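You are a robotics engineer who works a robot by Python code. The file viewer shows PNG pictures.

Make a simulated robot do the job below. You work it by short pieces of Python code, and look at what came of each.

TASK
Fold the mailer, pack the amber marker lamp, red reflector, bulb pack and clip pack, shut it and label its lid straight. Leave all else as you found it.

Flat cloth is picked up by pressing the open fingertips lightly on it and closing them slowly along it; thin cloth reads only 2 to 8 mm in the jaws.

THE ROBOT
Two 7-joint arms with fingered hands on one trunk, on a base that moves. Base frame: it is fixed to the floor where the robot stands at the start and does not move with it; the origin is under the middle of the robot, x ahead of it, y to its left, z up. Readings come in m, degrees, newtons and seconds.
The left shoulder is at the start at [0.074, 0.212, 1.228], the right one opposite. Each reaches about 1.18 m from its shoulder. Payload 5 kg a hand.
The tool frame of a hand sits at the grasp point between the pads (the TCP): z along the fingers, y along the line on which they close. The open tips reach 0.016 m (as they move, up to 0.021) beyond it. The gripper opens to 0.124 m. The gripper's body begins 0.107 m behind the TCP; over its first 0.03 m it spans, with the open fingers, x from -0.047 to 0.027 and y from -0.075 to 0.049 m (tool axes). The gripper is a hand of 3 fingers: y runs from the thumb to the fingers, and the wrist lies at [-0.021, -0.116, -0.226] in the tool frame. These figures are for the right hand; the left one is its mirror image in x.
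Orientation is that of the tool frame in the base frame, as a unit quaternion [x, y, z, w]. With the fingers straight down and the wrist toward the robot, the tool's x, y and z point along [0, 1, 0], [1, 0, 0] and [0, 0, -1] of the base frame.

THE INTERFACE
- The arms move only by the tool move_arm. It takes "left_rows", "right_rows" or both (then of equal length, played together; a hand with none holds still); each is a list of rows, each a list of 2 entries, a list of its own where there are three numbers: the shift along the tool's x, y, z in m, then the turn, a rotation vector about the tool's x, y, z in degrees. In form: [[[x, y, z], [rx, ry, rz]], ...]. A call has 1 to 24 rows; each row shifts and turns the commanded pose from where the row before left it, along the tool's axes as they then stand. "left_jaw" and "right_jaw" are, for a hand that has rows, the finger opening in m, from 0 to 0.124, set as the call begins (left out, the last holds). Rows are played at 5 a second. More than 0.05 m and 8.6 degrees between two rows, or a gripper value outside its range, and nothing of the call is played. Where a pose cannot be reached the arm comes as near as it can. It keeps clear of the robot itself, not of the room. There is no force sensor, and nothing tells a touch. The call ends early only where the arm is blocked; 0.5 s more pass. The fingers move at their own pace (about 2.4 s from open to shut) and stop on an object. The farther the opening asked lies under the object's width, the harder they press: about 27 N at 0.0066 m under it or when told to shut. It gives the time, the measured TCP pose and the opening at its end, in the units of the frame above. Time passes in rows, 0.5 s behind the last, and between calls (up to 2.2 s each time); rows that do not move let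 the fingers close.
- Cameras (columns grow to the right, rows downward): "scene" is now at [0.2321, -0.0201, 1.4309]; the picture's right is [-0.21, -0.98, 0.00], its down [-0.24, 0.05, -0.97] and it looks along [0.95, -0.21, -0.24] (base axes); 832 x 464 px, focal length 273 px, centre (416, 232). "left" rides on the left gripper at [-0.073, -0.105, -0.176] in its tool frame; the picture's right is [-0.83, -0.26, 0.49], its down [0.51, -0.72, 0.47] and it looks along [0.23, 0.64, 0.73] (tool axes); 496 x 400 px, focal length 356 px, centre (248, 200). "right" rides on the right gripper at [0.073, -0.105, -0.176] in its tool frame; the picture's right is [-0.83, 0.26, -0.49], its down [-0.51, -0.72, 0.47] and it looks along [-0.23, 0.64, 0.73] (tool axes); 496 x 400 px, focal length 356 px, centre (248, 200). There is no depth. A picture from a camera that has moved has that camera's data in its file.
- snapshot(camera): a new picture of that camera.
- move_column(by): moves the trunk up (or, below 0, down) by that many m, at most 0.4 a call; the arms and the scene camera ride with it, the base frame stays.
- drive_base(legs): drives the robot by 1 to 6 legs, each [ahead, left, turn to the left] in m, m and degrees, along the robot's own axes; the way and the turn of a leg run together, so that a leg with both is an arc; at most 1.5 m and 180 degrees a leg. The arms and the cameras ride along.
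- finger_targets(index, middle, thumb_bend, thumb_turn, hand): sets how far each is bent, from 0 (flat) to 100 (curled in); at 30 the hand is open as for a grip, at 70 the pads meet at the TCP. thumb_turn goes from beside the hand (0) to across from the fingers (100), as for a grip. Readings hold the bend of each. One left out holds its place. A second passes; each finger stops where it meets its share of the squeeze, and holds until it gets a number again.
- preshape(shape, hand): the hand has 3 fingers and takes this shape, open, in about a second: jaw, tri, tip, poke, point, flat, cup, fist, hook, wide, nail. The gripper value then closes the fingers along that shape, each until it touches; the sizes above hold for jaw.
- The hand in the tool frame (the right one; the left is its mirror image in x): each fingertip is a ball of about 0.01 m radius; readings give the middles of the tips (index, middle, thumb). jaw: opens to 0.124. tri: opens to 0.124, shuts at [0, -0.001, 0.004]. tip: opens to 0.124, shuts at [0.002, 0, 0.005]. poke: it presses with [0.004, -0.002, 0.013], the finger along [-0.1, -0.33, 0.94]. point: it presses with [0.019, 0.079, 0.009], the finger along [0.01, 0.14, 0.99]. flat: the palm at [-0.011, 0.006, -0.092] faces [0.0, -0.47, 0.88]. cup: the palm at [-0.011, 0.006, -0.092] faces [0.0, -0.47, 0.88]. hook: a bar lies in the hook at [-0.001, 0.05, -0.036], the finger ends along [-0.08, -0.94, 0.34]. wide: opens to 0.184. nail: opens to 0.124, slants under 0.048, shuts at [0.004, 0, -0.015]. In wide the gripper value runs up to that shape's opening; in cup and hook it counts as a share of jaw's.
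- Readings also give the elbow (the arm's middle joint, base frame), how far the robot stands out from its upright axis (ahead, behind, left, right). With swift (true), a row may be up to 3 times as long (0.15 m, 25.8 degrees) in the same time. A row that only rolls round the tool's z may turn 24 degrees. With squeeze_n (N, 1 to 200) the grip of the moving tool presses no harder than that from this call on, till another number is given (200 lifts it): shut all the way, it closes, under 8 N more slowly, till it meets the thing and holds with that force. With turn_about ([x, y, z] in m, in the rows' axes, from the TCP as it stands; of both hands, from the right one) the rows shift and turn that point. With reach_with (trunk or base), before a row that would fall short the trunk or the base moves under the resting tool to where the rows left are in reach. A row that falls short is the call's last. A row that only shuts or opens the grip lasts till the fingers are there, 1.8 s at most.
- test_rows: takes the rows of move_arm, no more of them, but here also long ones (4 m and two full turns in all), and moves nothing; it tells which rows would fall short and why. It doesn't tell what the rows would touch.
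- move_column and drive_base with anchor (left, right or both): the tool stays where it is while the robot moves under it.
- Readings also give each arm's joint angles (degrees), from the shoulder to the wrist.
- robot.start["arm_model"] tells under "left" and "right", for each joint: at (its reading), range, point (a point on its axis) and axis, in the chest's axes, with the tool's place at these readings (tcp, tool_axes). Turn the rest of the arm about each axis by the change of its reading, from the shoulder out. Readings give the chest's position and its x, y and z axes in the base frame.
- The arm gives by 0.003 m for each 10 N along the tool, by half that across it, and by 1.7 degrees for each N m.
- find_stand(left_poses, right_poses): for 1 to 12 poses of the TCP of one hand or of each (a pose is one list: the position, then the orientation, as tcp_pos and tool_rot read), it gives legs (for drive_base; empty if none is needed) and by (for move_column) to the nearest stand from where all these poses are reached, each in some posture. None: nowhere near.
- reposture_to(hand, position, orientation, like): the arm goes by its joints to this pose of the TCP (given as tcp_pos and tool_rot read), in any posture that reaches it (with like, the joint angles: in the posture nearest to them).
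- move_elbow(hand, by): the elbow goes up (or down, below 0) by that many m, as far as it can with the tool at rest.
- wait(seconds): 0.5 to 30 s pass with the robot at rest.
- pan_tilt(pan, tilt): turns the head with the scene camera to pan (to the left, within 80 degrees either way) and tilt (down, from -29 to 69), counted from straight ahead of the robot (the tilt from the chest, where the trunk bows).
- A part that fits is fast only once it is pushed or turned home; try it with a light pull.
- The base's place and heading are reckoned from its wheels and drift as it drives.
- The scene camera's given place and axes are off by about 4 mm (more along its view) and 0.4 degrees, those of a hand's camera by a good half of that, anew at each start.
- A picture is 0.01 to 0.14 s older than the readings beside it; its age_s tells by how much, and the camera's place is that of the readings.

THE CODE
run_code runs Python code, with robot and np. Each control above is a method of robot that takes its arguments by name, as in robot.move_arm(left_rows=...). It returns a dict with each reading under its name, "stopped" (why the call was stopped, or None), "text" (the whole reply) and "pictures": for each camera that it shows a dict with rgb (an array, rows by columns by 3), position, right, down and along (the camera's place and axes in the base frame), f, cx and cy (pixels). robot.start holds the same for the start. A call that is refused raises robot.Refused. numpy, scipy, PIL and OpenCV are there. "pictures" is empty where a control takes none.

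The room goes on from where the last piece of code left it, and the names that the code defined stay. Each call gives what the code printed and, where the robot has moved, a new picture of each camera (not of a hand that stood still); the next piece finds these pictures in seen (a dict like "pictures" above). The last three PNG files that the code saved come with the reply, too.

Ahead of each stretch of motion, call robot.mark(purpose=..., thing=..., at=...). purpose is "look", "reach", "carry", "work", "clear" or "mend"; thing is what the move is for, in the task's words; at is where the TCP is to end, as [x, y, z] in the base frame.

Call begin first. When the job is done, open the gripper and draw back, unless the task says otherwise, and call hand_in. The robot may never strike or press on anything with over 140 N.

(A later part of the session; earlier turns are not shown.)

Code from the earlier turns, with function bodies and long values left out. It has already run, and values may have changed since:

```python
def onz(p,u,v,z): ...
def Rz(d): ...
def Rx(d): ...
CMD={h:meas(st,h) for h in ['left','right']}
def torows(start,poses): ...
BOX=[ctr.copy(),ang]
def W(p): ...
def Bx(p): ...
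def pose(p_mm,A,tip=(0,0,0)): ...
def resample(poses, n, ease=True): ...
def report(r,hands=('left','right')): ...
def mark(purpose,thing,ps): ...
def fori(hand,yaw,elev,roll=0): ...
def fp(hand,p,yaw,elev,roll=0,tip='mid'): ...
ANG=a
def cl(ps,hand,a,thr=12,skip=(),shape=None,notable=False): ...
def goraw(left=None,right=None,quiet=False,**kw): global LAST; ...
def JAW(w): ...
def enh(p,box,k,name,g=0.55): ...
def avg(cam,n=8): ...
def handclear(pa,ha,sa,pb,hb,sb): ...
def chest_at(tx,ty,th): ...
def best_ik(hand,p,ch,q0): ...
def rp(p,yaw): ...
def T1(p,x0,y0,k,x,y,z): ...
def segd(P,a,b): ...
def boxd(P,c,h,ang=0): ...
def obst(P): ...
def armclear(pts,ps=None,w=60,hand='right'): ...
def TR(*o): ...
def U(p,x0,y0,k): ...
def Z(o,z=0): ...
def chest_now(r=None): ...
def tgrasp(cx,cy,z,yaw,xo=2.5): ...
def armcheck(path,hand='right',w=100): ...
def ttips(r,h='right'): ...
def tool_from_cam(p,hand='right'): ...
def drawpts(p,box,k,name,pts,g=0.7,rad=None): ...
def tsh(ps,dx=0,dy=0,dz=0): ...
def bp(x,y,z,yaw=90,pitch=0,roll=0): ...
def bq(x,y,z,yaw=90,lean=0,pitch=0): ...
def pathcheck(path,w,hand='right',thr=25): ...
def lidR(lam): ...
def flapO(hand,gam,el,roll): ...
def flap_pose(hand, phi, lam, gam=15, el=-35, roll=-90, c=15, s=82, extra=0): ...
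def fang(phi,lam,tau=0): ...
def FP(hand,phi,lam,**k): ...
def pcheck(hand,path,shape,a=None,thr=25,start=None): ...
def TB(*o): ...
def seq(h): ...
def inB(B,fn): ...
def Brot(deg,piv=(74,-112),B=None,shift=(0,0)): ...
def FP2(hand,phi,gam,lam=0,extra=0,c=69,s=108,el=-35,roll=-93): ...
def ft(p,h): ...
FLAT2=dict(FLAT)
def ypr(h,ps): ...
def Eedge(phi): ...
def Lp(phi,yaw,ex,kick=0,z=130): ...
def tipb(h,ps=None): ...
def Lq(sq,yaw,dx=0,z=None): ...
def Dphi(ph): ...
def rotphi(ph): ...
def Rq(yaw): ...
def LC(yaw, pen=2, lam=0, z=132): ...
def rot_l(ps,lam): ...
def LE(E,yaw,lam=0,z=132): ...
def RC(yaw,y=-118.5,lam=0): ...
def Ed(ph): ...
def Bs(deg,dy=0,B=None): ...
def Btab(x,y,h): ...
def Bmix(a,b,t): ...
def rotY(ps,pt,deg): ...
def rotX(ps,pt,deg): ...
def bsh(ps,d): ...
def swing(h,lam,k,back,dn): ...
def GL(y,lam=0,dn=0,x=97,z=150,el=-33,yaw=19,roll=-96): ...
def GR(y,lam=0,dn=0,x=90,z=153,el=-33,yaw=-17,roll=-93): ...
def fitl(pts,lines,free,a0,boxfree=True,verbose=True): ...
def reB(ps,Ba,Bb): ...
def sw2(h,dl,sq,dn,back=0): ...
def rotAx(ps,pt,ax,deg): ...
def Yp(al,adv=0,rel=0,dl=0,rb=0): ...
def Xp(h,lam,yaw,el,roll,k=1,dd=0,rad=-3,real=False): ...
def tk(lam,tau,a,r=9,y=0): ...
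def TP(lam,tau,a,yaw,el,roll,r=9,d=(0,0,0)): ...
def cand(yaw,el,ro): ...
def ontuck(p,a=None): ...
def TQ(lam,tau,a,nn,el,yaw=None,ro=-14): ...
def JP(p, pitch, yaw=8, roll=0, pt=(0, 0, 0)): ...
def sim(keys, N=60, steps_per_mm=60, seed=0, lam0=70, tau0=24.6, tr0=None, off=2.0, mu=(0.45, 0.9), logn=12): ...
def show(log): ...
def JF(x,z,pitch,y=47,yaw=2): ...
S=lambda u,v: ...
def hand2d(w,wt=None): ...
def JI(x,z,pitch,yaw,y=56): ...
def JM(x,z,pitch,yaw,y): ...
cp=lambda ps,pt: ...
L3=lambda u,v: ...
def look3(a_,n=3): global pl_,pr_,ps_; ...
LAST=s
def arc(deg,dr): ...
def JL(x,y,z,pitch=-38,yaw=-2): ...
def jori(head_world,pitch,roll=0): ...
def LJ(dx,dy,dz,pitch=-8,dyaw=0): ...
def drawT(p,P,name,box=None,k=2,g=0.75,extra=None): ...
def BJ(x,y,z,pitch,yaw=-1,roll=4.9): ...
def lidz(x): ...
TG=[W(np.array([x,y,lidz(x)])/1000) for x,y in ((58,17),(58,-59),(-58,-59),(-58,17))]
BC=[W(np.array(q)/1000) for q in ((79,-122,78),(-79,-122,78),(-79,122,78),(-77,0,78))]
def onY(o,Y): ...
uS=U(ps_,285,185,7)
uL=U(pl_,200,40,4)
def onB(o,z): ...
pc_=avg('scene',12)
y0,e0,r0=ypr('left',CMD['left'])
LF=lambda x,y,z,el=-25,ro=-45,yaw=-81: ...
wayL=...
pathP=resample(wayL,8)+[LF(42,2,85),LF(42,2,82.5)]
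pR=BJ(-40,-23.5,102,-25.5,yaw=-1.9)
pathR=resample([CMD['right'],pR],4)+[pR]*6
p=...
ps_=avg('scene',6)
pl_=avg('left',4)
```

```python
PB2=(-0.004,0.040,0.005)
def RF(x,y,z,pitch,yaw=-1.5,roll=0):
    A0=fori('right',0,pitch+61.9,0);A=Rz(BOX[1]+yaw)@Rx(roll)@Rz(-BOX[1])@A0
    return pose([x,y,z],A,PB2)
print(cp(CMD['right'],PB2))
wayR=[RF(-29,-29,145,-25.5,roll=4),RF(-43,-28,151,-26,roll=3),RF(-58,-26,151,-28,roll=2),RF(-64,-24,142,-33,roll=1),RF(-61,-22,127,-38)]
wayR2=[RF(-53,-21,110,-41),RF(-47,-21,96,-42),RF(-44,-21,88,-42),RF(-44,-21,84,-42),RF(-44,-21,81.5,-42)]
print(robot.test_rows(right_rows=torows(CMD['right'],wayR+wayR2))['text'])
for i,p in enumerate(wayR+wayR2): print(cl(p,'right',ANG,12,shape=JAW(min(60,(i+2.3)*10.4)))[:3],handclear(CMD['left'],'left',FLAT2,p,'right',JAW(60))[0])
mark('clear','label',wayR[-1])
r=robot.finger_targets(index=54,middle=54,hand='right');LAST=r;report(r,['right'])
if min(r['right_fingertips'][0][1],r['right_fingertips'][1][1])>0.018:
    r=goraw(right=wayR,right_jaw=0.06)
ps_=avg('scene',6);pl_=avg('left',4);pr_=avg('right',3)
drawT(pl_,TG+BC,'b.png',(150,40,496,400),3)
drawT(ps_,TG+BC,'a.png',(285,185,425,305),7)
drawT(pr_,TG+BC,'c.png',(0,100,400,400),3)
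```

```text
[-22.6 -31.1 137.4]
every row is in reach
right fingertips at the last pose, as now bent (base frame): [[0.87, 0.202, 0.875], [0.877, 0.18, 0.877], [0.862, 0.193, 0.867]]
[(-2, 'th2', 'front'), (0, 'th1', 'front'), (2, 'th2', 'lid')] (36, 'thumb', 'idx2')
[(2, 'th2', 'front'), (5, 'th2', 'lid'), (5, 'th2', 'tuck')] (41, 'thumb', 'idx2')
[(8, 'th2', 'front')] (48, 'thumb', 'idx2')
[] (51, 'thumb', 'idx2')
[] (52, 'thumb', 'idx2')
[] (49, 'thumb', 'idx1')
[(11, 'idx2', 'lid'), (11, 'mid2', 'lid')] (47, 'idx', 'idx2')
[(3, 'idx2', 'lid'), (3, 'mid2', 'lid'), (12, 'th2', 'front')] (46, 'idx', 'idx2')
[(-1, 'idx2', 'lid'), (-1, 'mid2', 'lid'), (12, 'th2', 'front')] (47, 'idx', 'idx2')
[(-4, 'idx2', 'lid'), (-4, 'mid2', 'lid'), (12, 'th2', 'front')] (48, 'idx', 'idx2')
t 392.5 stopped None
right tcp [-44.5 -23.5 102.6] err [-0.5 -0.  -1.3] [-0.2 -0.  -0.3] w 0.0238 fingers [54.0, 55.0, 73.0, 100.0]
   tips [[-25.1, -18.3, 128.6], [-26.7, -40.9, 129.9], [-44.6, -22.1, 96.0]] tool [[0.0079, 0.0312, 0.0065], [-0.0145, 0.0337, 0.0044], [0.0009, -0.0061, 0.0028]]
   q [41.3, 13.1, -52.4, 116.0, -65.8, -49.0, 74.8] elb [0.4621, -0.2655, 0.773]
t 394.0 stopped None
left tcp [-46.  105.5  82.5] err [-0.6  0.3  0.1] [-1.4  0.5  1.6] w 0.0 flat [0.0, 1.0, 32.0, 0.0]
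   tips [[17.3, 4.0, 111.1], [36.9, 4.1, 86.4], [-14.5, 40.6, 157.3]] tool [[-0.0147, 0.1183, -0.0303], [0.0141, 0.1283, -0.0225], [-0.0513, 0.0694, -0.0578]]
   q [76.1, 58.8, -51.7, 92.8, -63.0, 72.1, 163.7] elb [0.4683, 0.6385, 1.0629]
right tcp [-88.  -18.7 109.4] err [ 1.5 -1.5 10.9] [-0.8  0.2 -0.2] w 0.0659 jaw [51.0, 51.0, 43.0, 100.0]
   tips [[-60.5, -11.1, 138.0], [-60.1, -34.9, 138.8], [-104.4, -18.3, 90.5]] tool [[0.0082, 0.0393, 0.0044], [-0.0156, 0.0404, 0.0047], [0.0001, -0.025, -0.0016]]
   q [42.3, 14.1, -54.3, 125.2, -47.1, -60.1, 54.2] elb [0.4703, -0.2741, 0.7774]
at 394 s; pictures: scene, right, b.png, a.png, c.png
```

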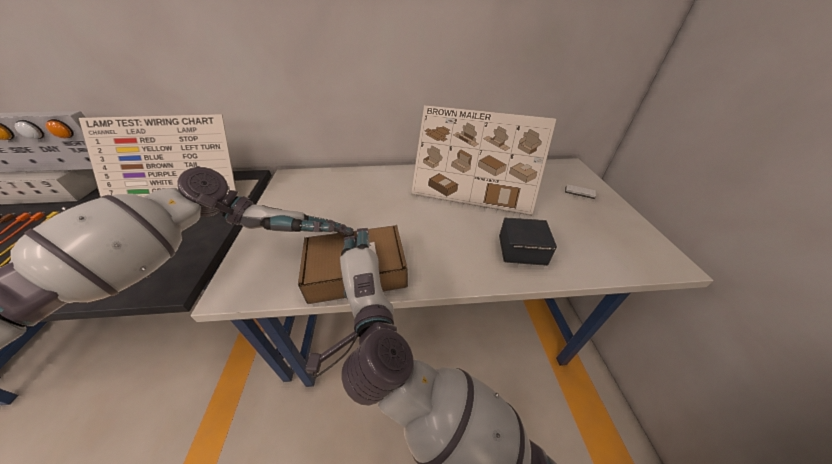

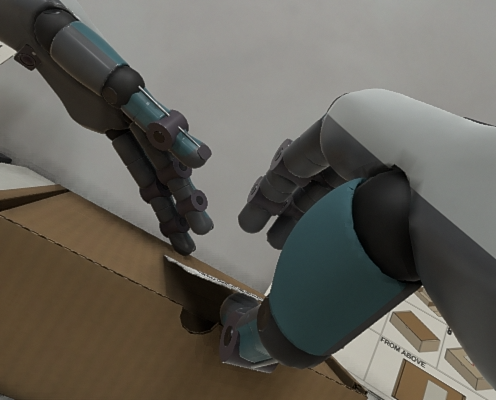

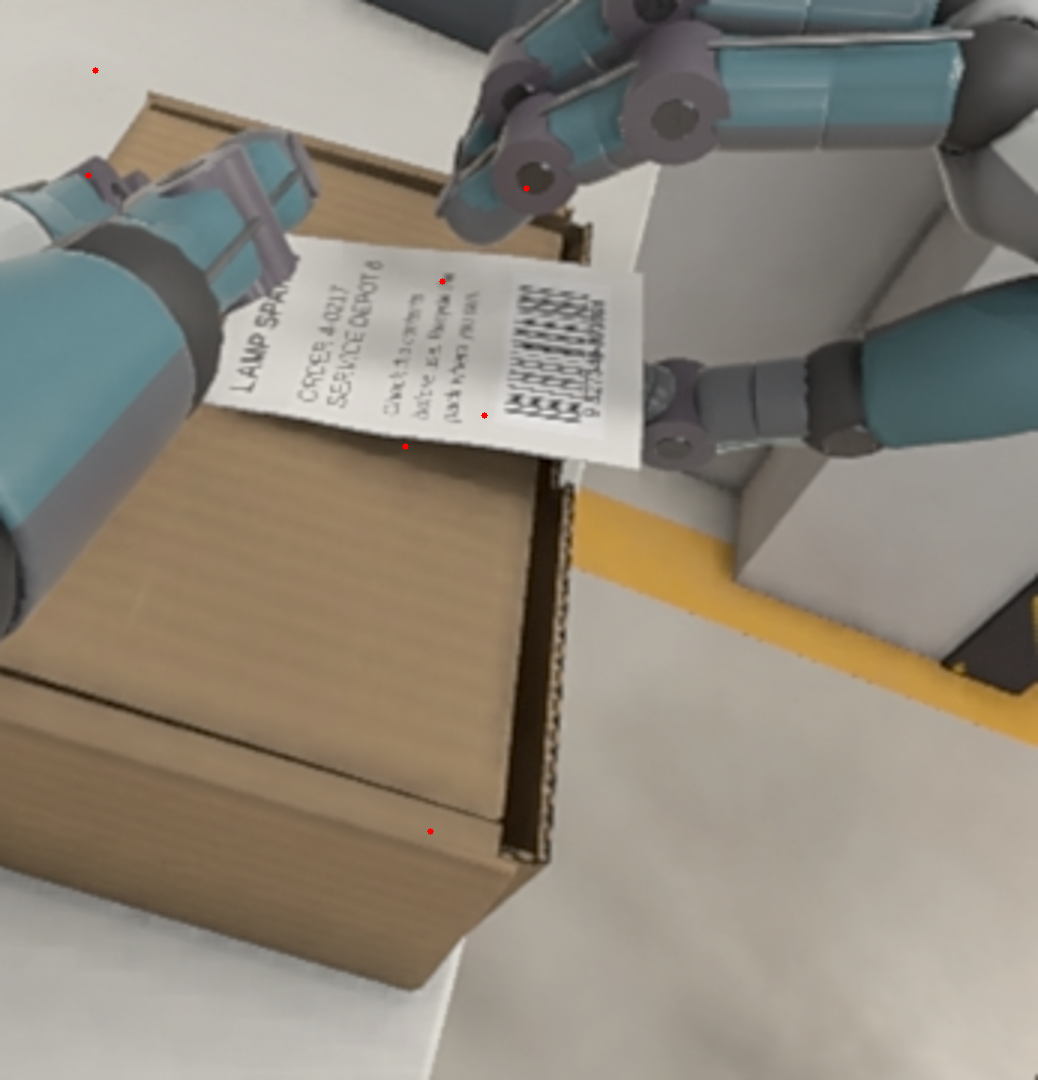

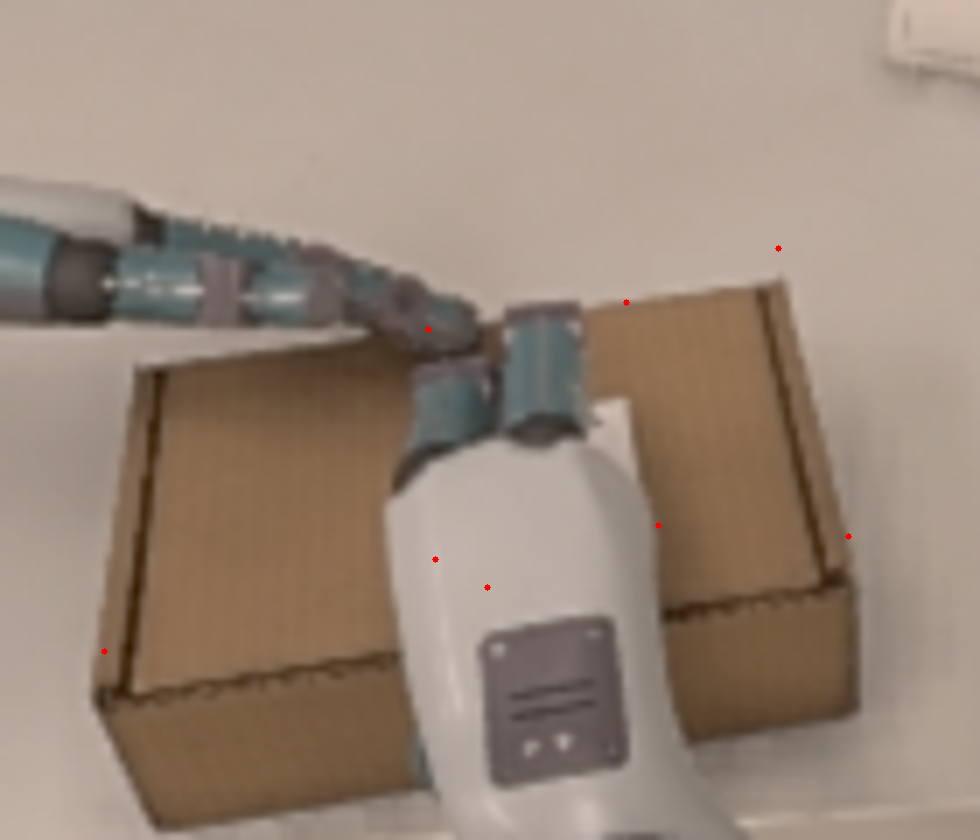

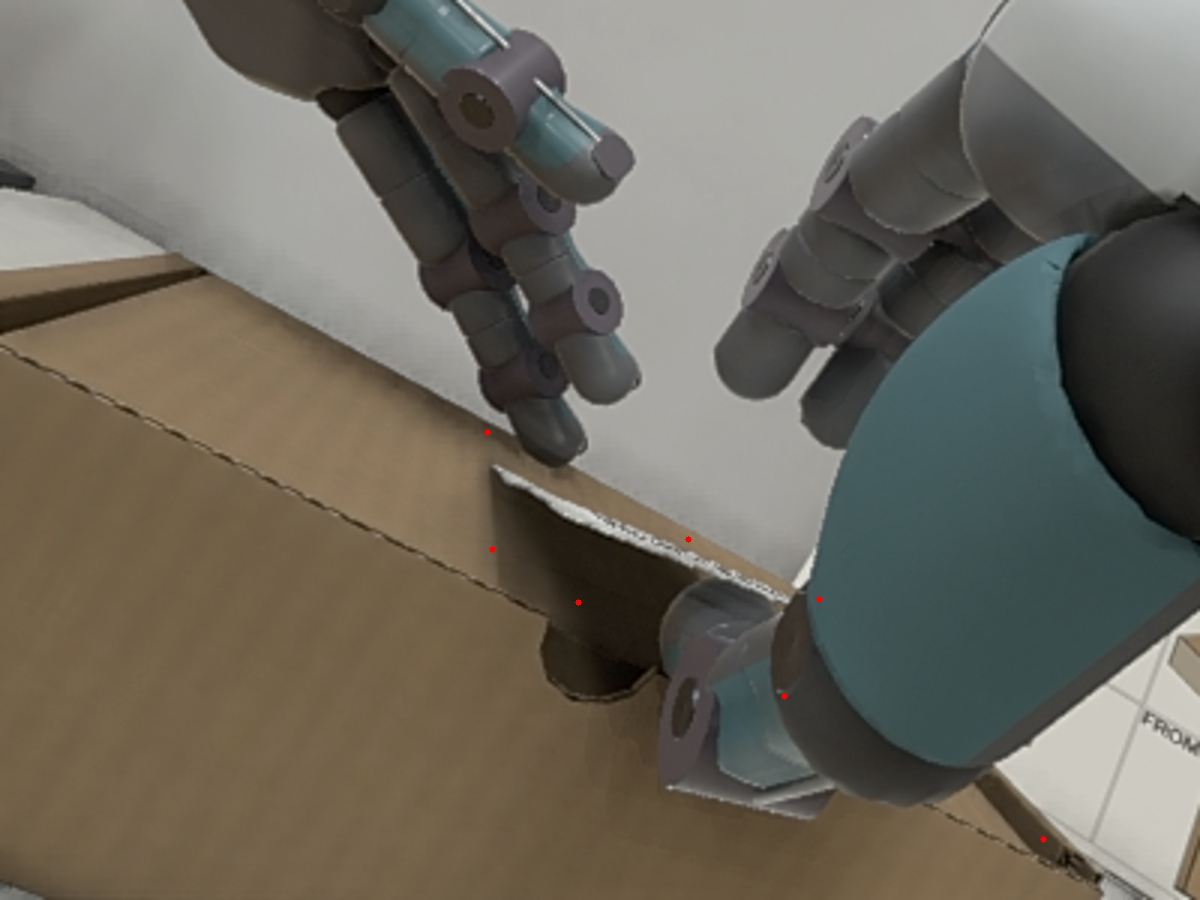

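```python
uS=U(ps_,285,185,7);uL=U(pl_,150,40,3);uR=U(pr_,0,100,3)
a_=dict(ANG)
sp=[(*uS(135,367),'oL',2),(*uS(786,279),'oR',2),(*uS(158,830),'oL',0),(*uS(859,709),'oR',0),(*uS(95,703),'front',1),(*uS(855,585),'front',5)]
lp=[(*uL(416,990),'oL',0),(*uL(150,92),'oR',2),(*uL(515,868),'oL',1),(*uL(551,862),'front',1),(*uL(593,226),'front',5),(*uL(503,820),'lid',1)]
a1,b1=fitl(sp+lp,[],['front','lid'],a_)
print(TB(uL(641,467),uR(496,466)),TB(uL(643,272),uS(640,470)))
print('far-right',onB(uS(628,398),77),'left edge',onB(uL(205,404),77))
enh(pl_,(280,80,420,220),7,'b.png',0.7)
enh(pr_,(150,230,330,390),6,'c.png',0.55)
enh(pl_,(270,270,370,380),8,'a.png',0.6)
```

```text
{'front': 84.8, 'lid': 91.9, 'dx': -18.6, 'dy': 1.9, 'rot': -0.1} res [ 0.4 -0.5 -0.7 -0.1 -0.2  1.1 -0.3  1.4  0.7  0.9 -1.2  0.8  0.5  0.4 -0.8 -0.7  0.7 -0.  -0.5 -0.1 -0.2 -1.4 -1.4 -1.1]
([-110.8, 31.8, 101.3], [1.6, 1.6]) ([-97.0, -46.1, 121.3], [17.6, 17.6])
far-right [  5.2 -54.6] left edge [-4.9 24.3]
at 394 s; pictures: b.png, c.png, a.png
```

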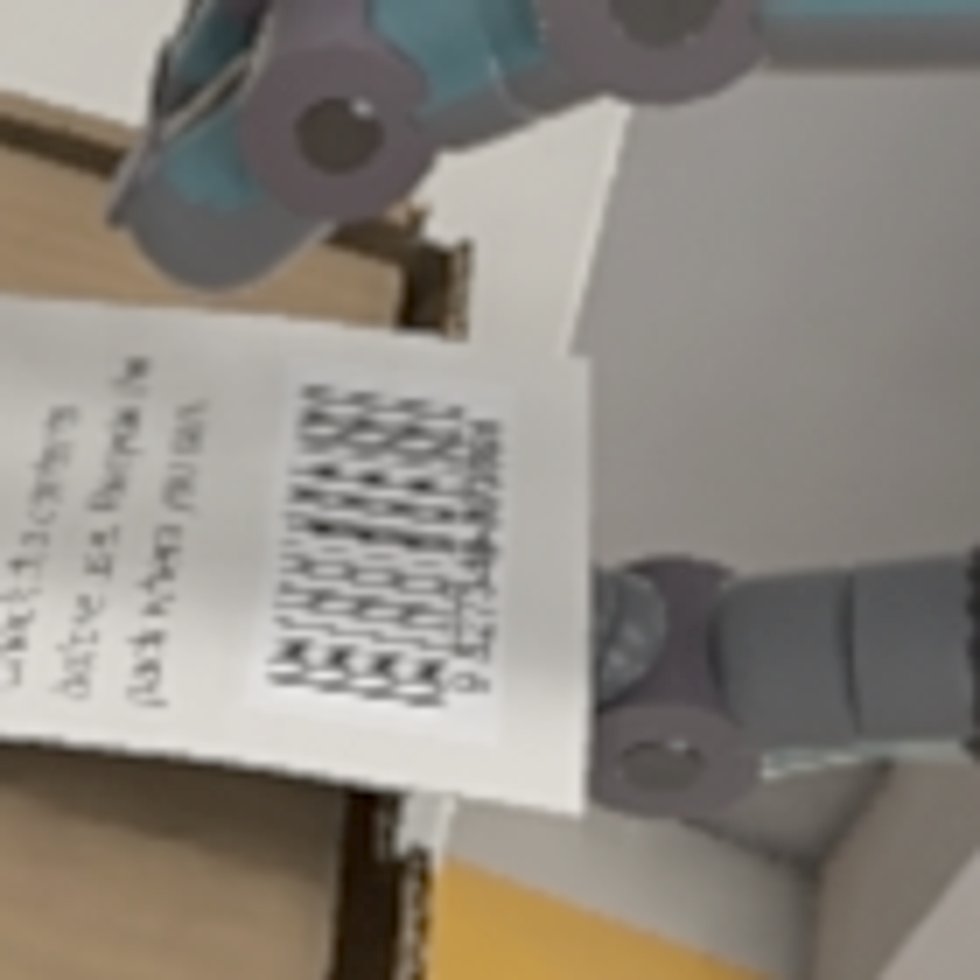

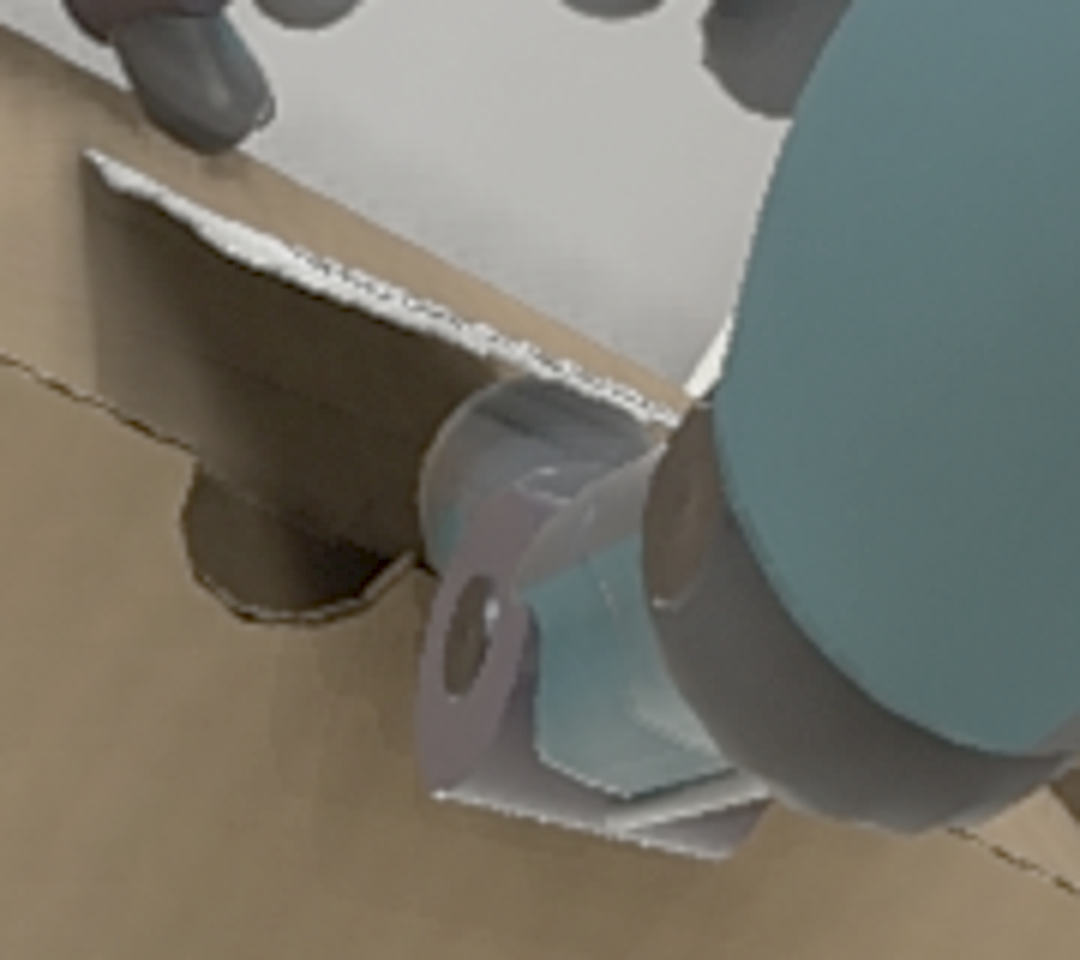

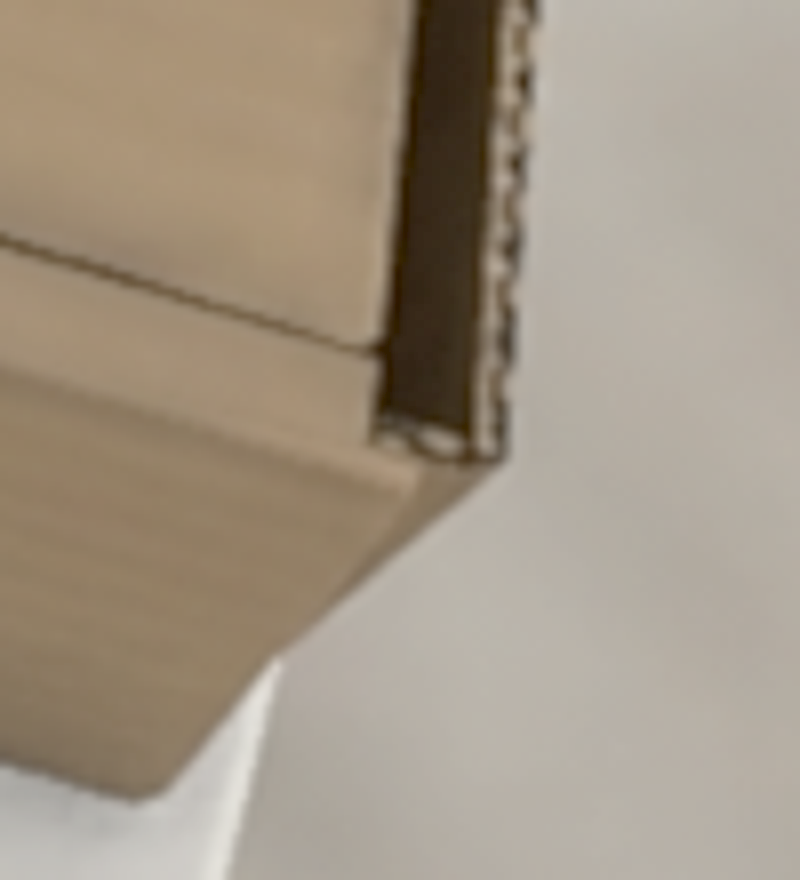

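```python
B24=[BOX[0].copy(),BOX[1]]
BOX[0],BOX[1]=b1[0],b1[1];ANG.update(a1)
p0=CMD['right']
way=[bsh(p0,(0,0,dz)) for dz in (6,11,14,15,15,15,15)]
mark('mend','label',way[-1])
r=goraw(right=way,right_jaw=0.0)
ps_=avg('scene',4);pl_=avg('left',4);pr_=avg('right',3)
TG=[W(np.array([x,y,lidz(x)-1.5])/1000) for x,y in ((58,17),(58,-59),(-58,-59),(-58,17))]
BC=[W(np.array(q)/1000) for q in ((79,-122,78),(-79,-122,78),(-79,122,78),(-77,0,78))]
drawT(pl_,TG+BC,'b.png',(150,40,496,400),3)
drawT(ps_,TG+BC,'a.png',(285,185,425,305),7)
drawT(pr_,TG+BC,'c.png',(0,100,400,400),3)
```

```text
t 395.9 stopped None
left tcp [-26.3 102.6  84.4] err [ 0.7 -0.7  2. ] [-1.3  0.5  1.4] w 0.0 flat [0.0, 0.0, 32.0, 0.0]
   tips [[37.4, 1.2, 112.6], [61.8, -1.0, 88.0], [5.6, 37.6, 158.9]] tool [[-0.0147, 0.1183, -0.0303], [0.0164, 0.1327, -0.0248], [-0.0513, 0.0694, -0.0578]]
   q [76.3, 58.8, -51.7, 92.8, -63.1, 72.1, 164.0] elb [0.47, 0.638, 1.0634]
right tcp [-68.6 -19.  115.5] err [2.2 0.2 2. ] [-0.6 -0.1 -0.5] w 0.0252 jaw [68.0, 68.0, 55.0, 100.0]
   tips [[-57.0, -11.4, 122.3], [-57.4, -34.1, 123.9], [-87.1, -18.4, 88.5]] tool [[0.0078, 0.0124, 0.005], [-0.0149, 0.0136, 0.0041], [0.0004, -0.0327, 0.0017]]
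   q [42.7, 13.6, -54.2, 125.7, -46.2, -60.8, 52.8] elb [0.4751, -0.266, 0.7795]
at 397 s; pictures: scene, right, b.png, a.png, c.png
```

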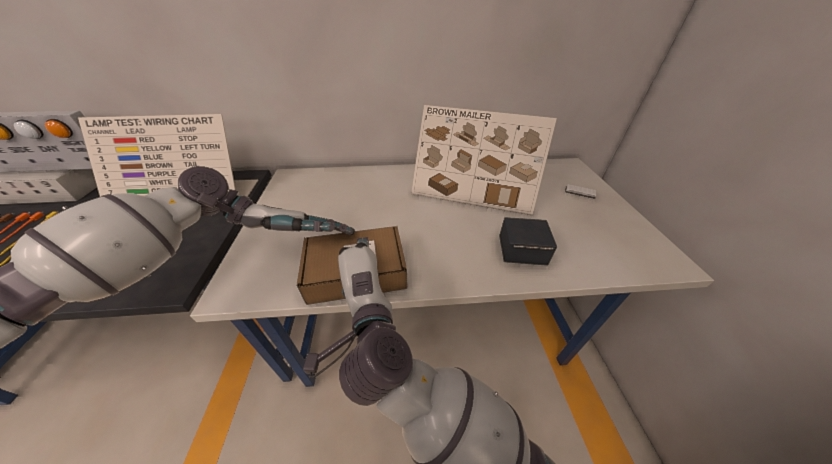

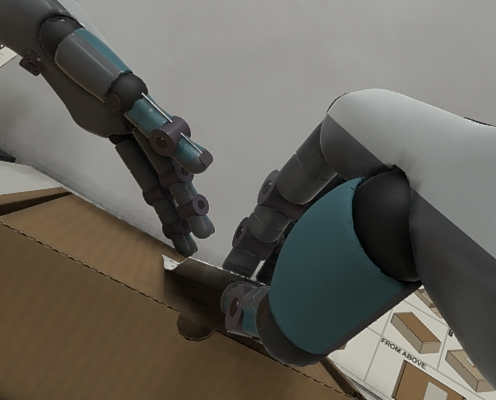

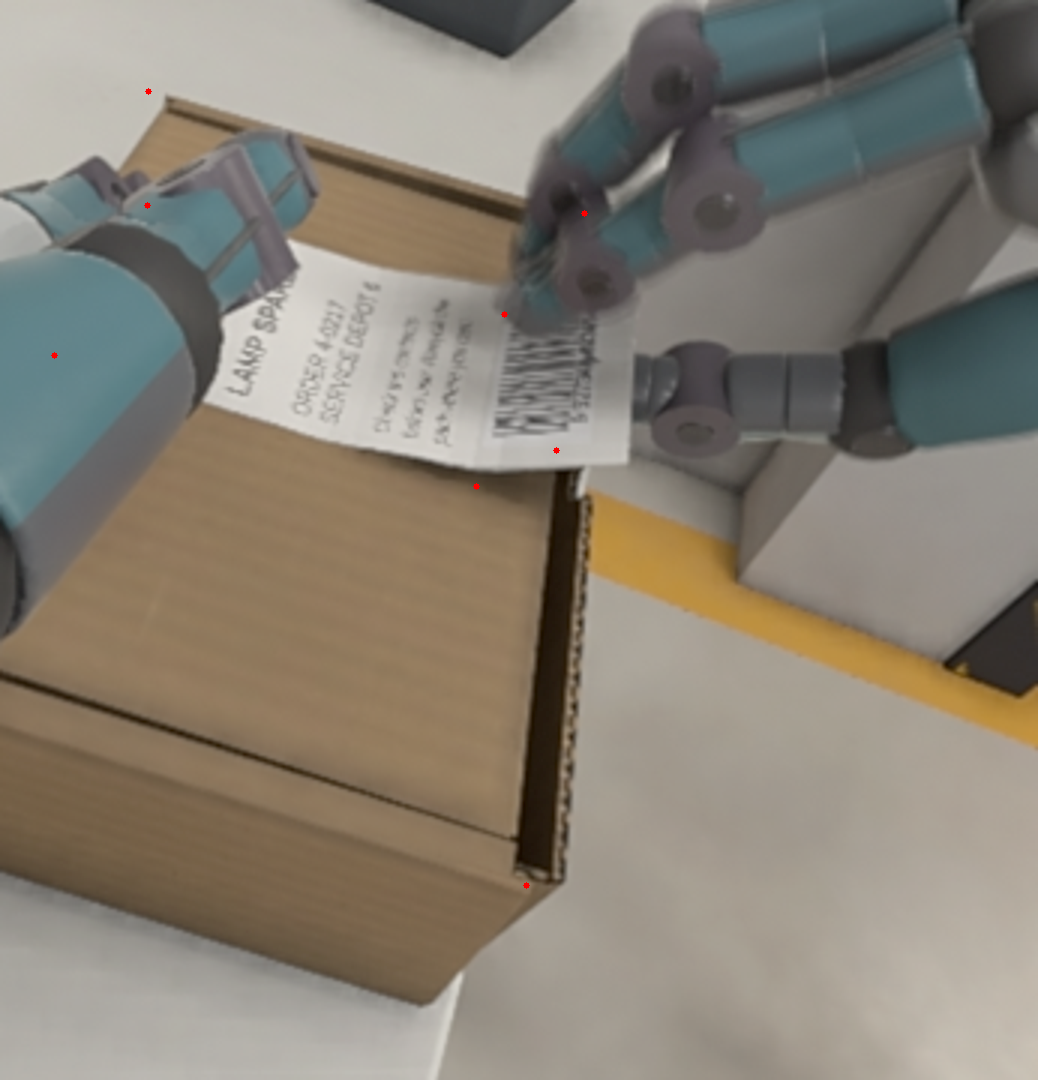

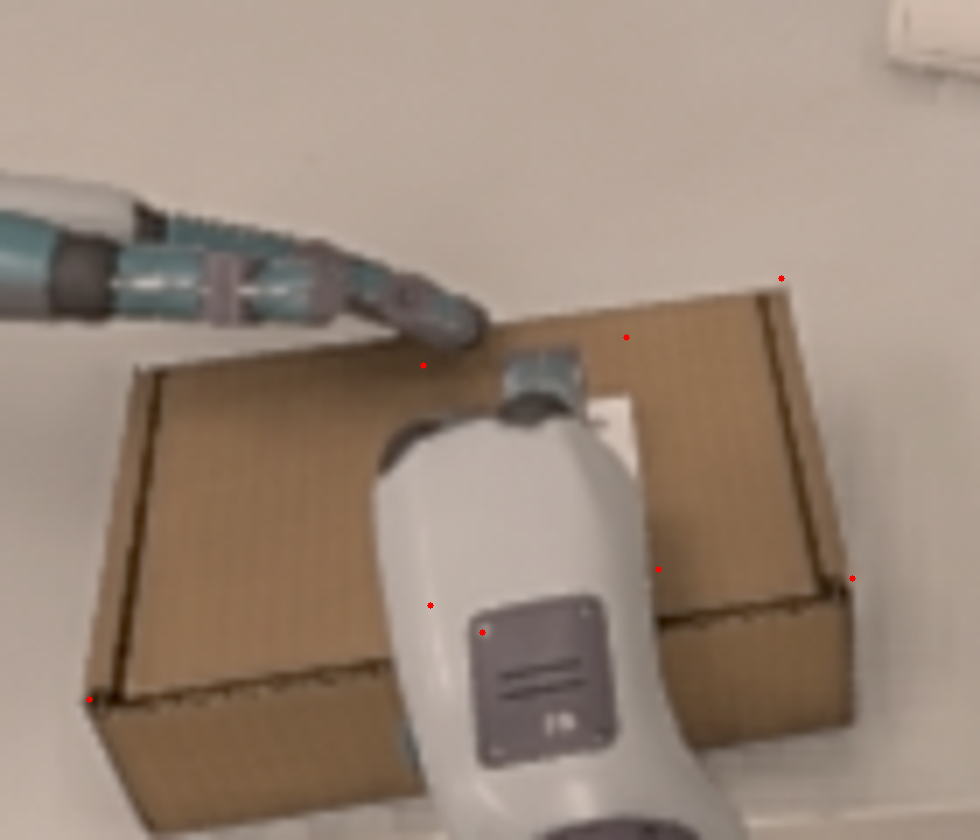

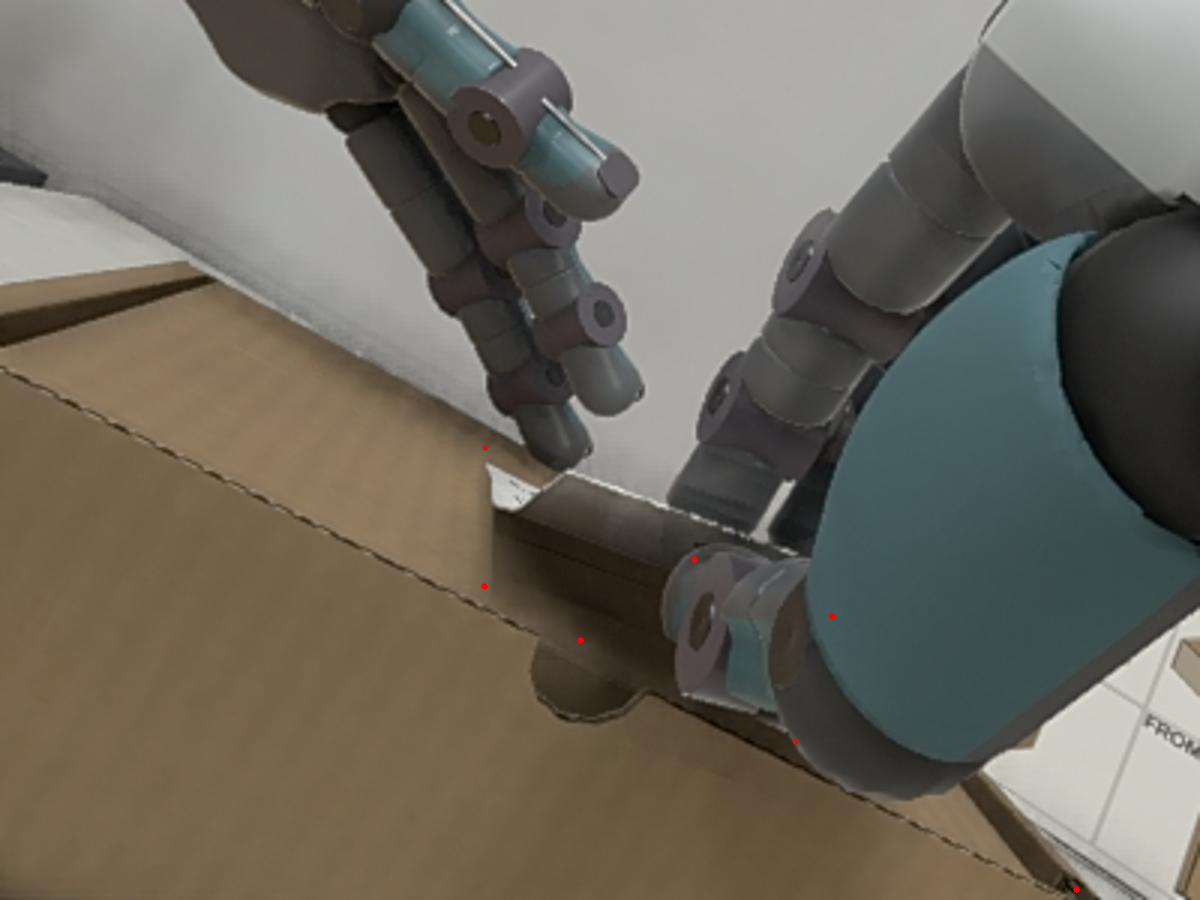

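```python
r=robot.wait(seconds=0.5);LAST=r;report(r)
ps_=avg('scene',3);pl_=avg('left',3);pr_=avg('right',3)
drawT(pl_,TG+BC,'b.png',(150,40,496,400),3)
drawT(ps_,TG+BC,'a.png',(285,185,425,305),7)
drawT(pr_,TG+BC,'c.png',(0,100,400,400),3)
```

```text
t 397.1 stopped None
left tcp [-25.9 102.3  84.6] err [ 1.  -0.9  2.2] [-1.5  0.5  1.3] w 0.0 flat [0.0, 0.0, 32.0, 0.0]
   tips [[38.0, 1.1, 113.0], [60.6, -1.2, 88.6], [6.0, 37.5, 159.2]] tool [[-0.0147, 0.1183, -0.0303], [0.015, 0.132, -0.0238], [-0.0513, 0.0694, -0.0578]]
   q [76.3, 58.8, -51.7, 92.8, -63.1, 72.0, 164.2] elb [0.4682, 0.6403, 1.0639]
right tcp [-70.3 -18.9 112.7] err [ 0.5  0.3 -0.8] [-0.   0.  -0.4] w 0.0024 jaw [72.0, 72.0, 63.0, 100.0]
   tips [[-68.8, -11.8, 109.2], [-68.0, -34.3, 111.8], [-79.0, -17.2, 99.9]] tool [[0.0071, -0.0019, 0.0032], [-0.0153, 0.0008, 0.0027], [0.0016, -0.0155, 0.001]]
   q [42.5, 13.6, -54.2, 125.8, -45.9, -61.1, 52.6] elb [0.4712, -0.2687, 0.7762]
at 397 s; pictures: scene, right, b.png, a.png, c.png
```

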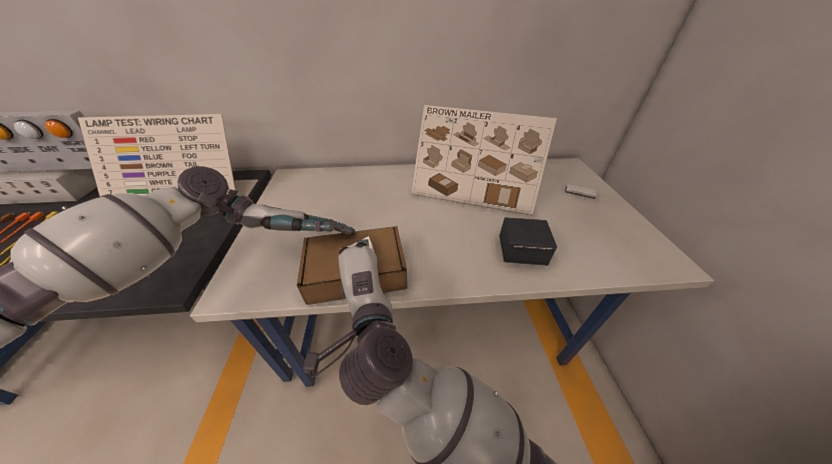

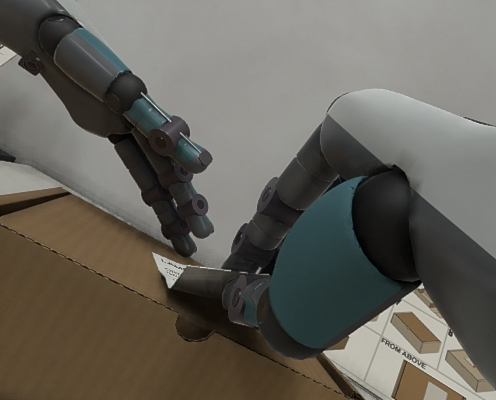

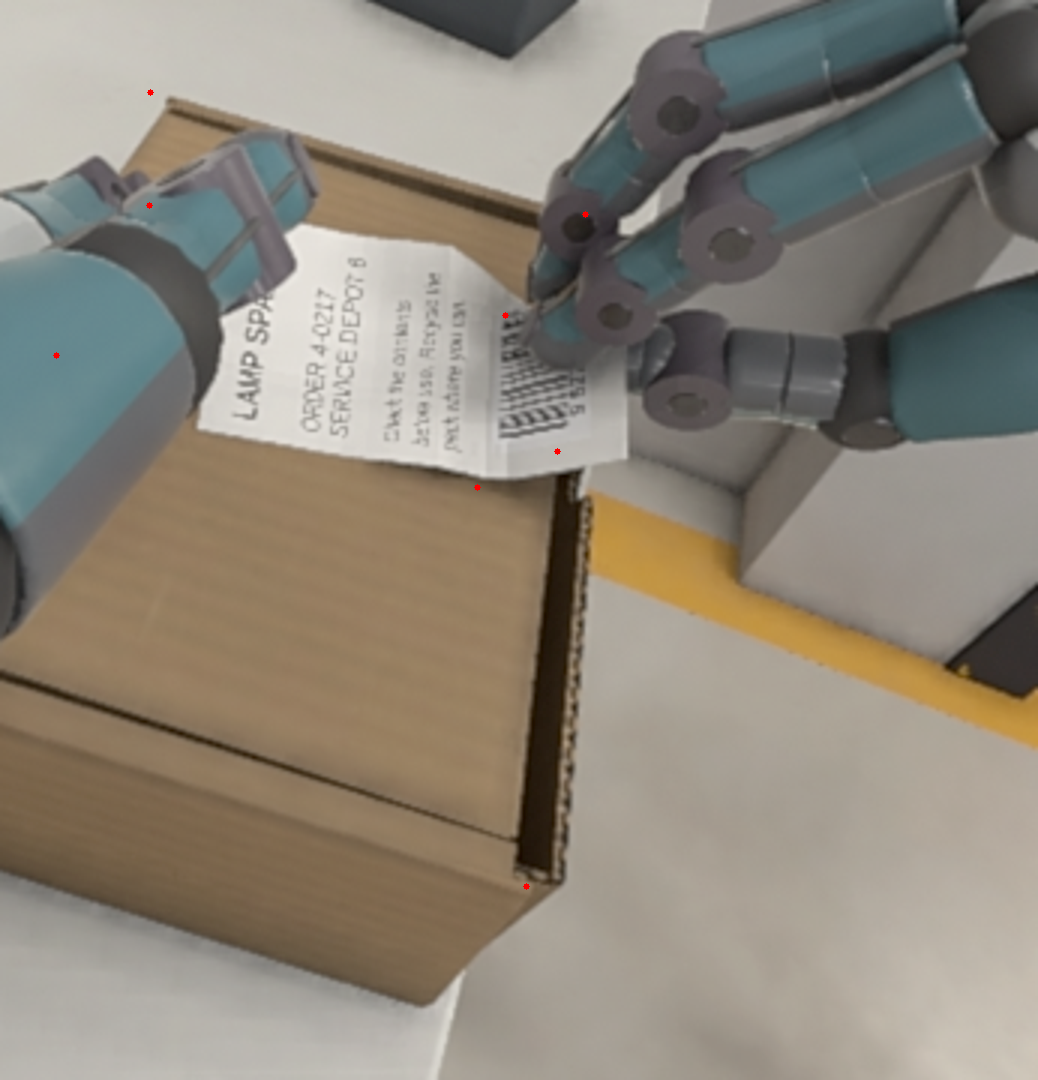

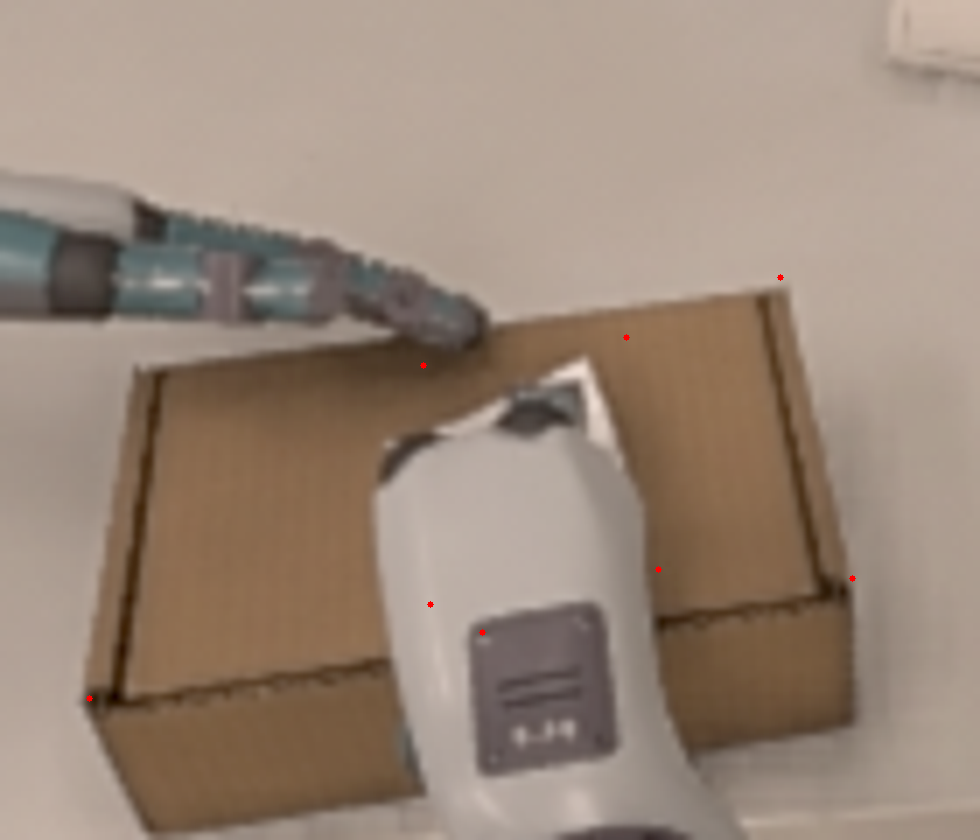

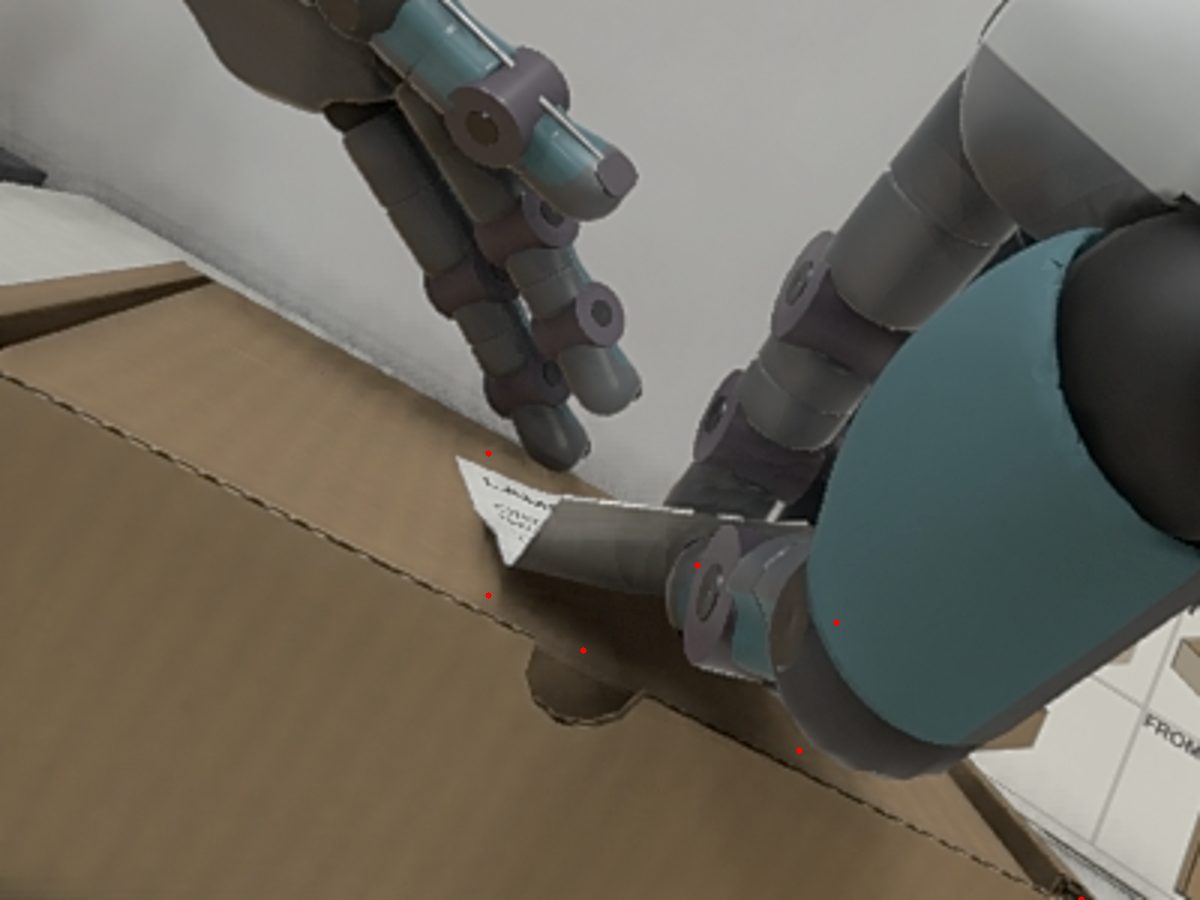

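```python
uS=U(ps_,285,185,7);uL=U(pl_,150,40,3);uR=U(pr_,0,100,3)
for k,o in {'NL':(uL(627,458),uR(560,497)),'K1L':(uL(490,480),uR(510,568)),'FL':(uL(197,428),uR(456,457)),'FLs':(uL(197,428),uS(385,443)),'FRs':(uL(302,224),uS(584,357))}.items(): print(k,TB(*o))
PP=np.array([0,-0.008,0.002])
print(cp(CMD['right'],PP))
p1=BJ(-70,-19,142,-10,yaw=-2,roll=-6)
p0=CMD['right'];w1=bsh(p0,(0,0,8))
way=resample([p0,w1,p1],7)
print(robot.test_rows(right_rows=torows(p0,way))['text'])
print([cp(p,PP).tolist() for p in way])
print(handclear(CMD['left'],'left',FLAT2,p1,'right',JAW(0)))
```

```text
NL ([-87.3, 21.1, 102.0], [0.7, 0.7])
K1L ([-60.1, 17.4, 79.6], [1.5, 1.5])
FL ([15.3, 29.4, 79.0], [0.8, 0.8])
FLs ([15.3, 30.6, 79.4], [0.3, 0.3])
FRs ([11.4, -41.1, 103.4], [6.4, 6.4])
[-74.2 -19.1 106. ]
every row is in reach
right fingertips at the last pose, as now bent (base frame): [[0.851, 0.195, 0.965], [0.857, 0.175, 0.97], [0.848, 0.187, 0.952]]
[[-73.9, -19.1, 115.6], [-73.2, -19.1, 120.4], [-72.5, -19.1, 125.4], [-71.7, -19.0, 130.3], [-71.0, -19.0, 135.4], [-70.3, -19.0, 139.7], [-70.0, -19.0, 142.0]]
[(62, 'thumb', 'idx2'), (72, 'thumb', 'th2'), (74, 'thumb', 'idx1')]
at 397 s; pictures: scene
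```

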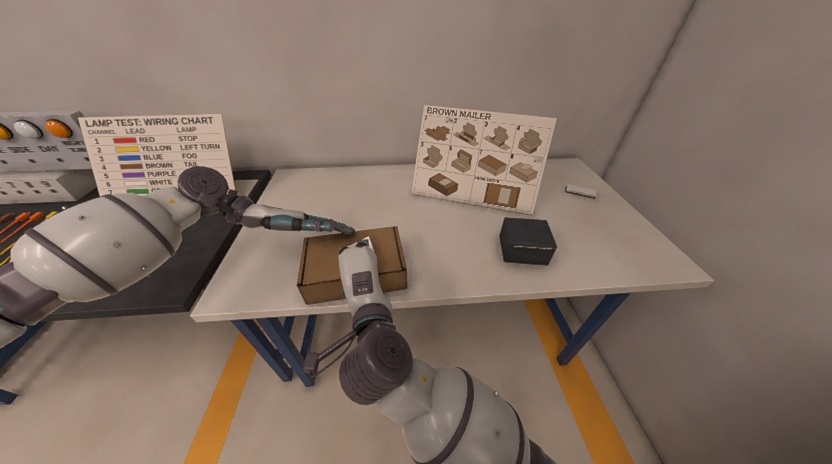

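```python
p1=BJ(-70,-19,142,-10,yaw=-2,roll=13)
way=resample([p0,w1,p1],7)
t_=robot.test_rows(right_rows=torows(p0,way))['text'];print(t_)
if t_.startswith('every'):
    mark('mend','label',p1)
    r=goraw(right=way)
    ps_=avg('scene',3);pl_=avg('left',3);pr_=avg('right',3)
    drawT(pl_,TG+BC,'b.png',(150,10,496,370),3)
    drawT(ps_,TG+BC,'a.png',(285,185,425,305),7)
    drawT(pr_,TG+BC,'c.png',(0,100,400,400),3)
```

```text
every row is in reach
right fingertips at the last pose, as now bent (base frame): [[0.851, 0.193, 0.967], [0.857, 0.172, 0.965], [0.848, 0.189, 0.953]]
t 399.7 stopped None
left tcp [-24.5 102.2  83.5] err [ 2.5 -1.   1.1] [-1.6  0.5  1.1] w 0.0 flat [0.0, 0.0, 32.0, 0.0]
   tips [[39.9, 1.3, 111.9], [62.3, -0.1, 87.9], [7.8, 37.6, 158.2]] tool [[-0.0147, 0.1183, -0.0303], [0.0149, 0.1312, -0.0242], [-0.0513, 0.0694, -0.0578]]
   q [76.3, 58.9, -51.7, 92.9, -63.1, 71.8, 164.2] elb [0.4711, 0.6377, 1.0638]
right tcp [-70.7 -20.4 149.7] err [-0.1  0.4 -0.3] [ 0.1  0.2 -0.1] w 0.0001 jaw [72.0, 72.0, 65.0, 100.0]
   tips [[-68.5, -9.0, 148.4], [-68.0, -34.2, 143.7], [-71.3, -17.1, 135.1]] tool [[0.0109, -0.0035, 0.0025], [-0.0147, -0.0022, 0.0036], [0.0, -0.0149, 0.002]]
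   q [37.5, 12.7, -54.6, 116.4, -91.5, -51.7, 97.6] elb [0.431, -0.2636, 0.7663]
at 400 s; pictures: scene, right, b.png, a.png, c.png
```

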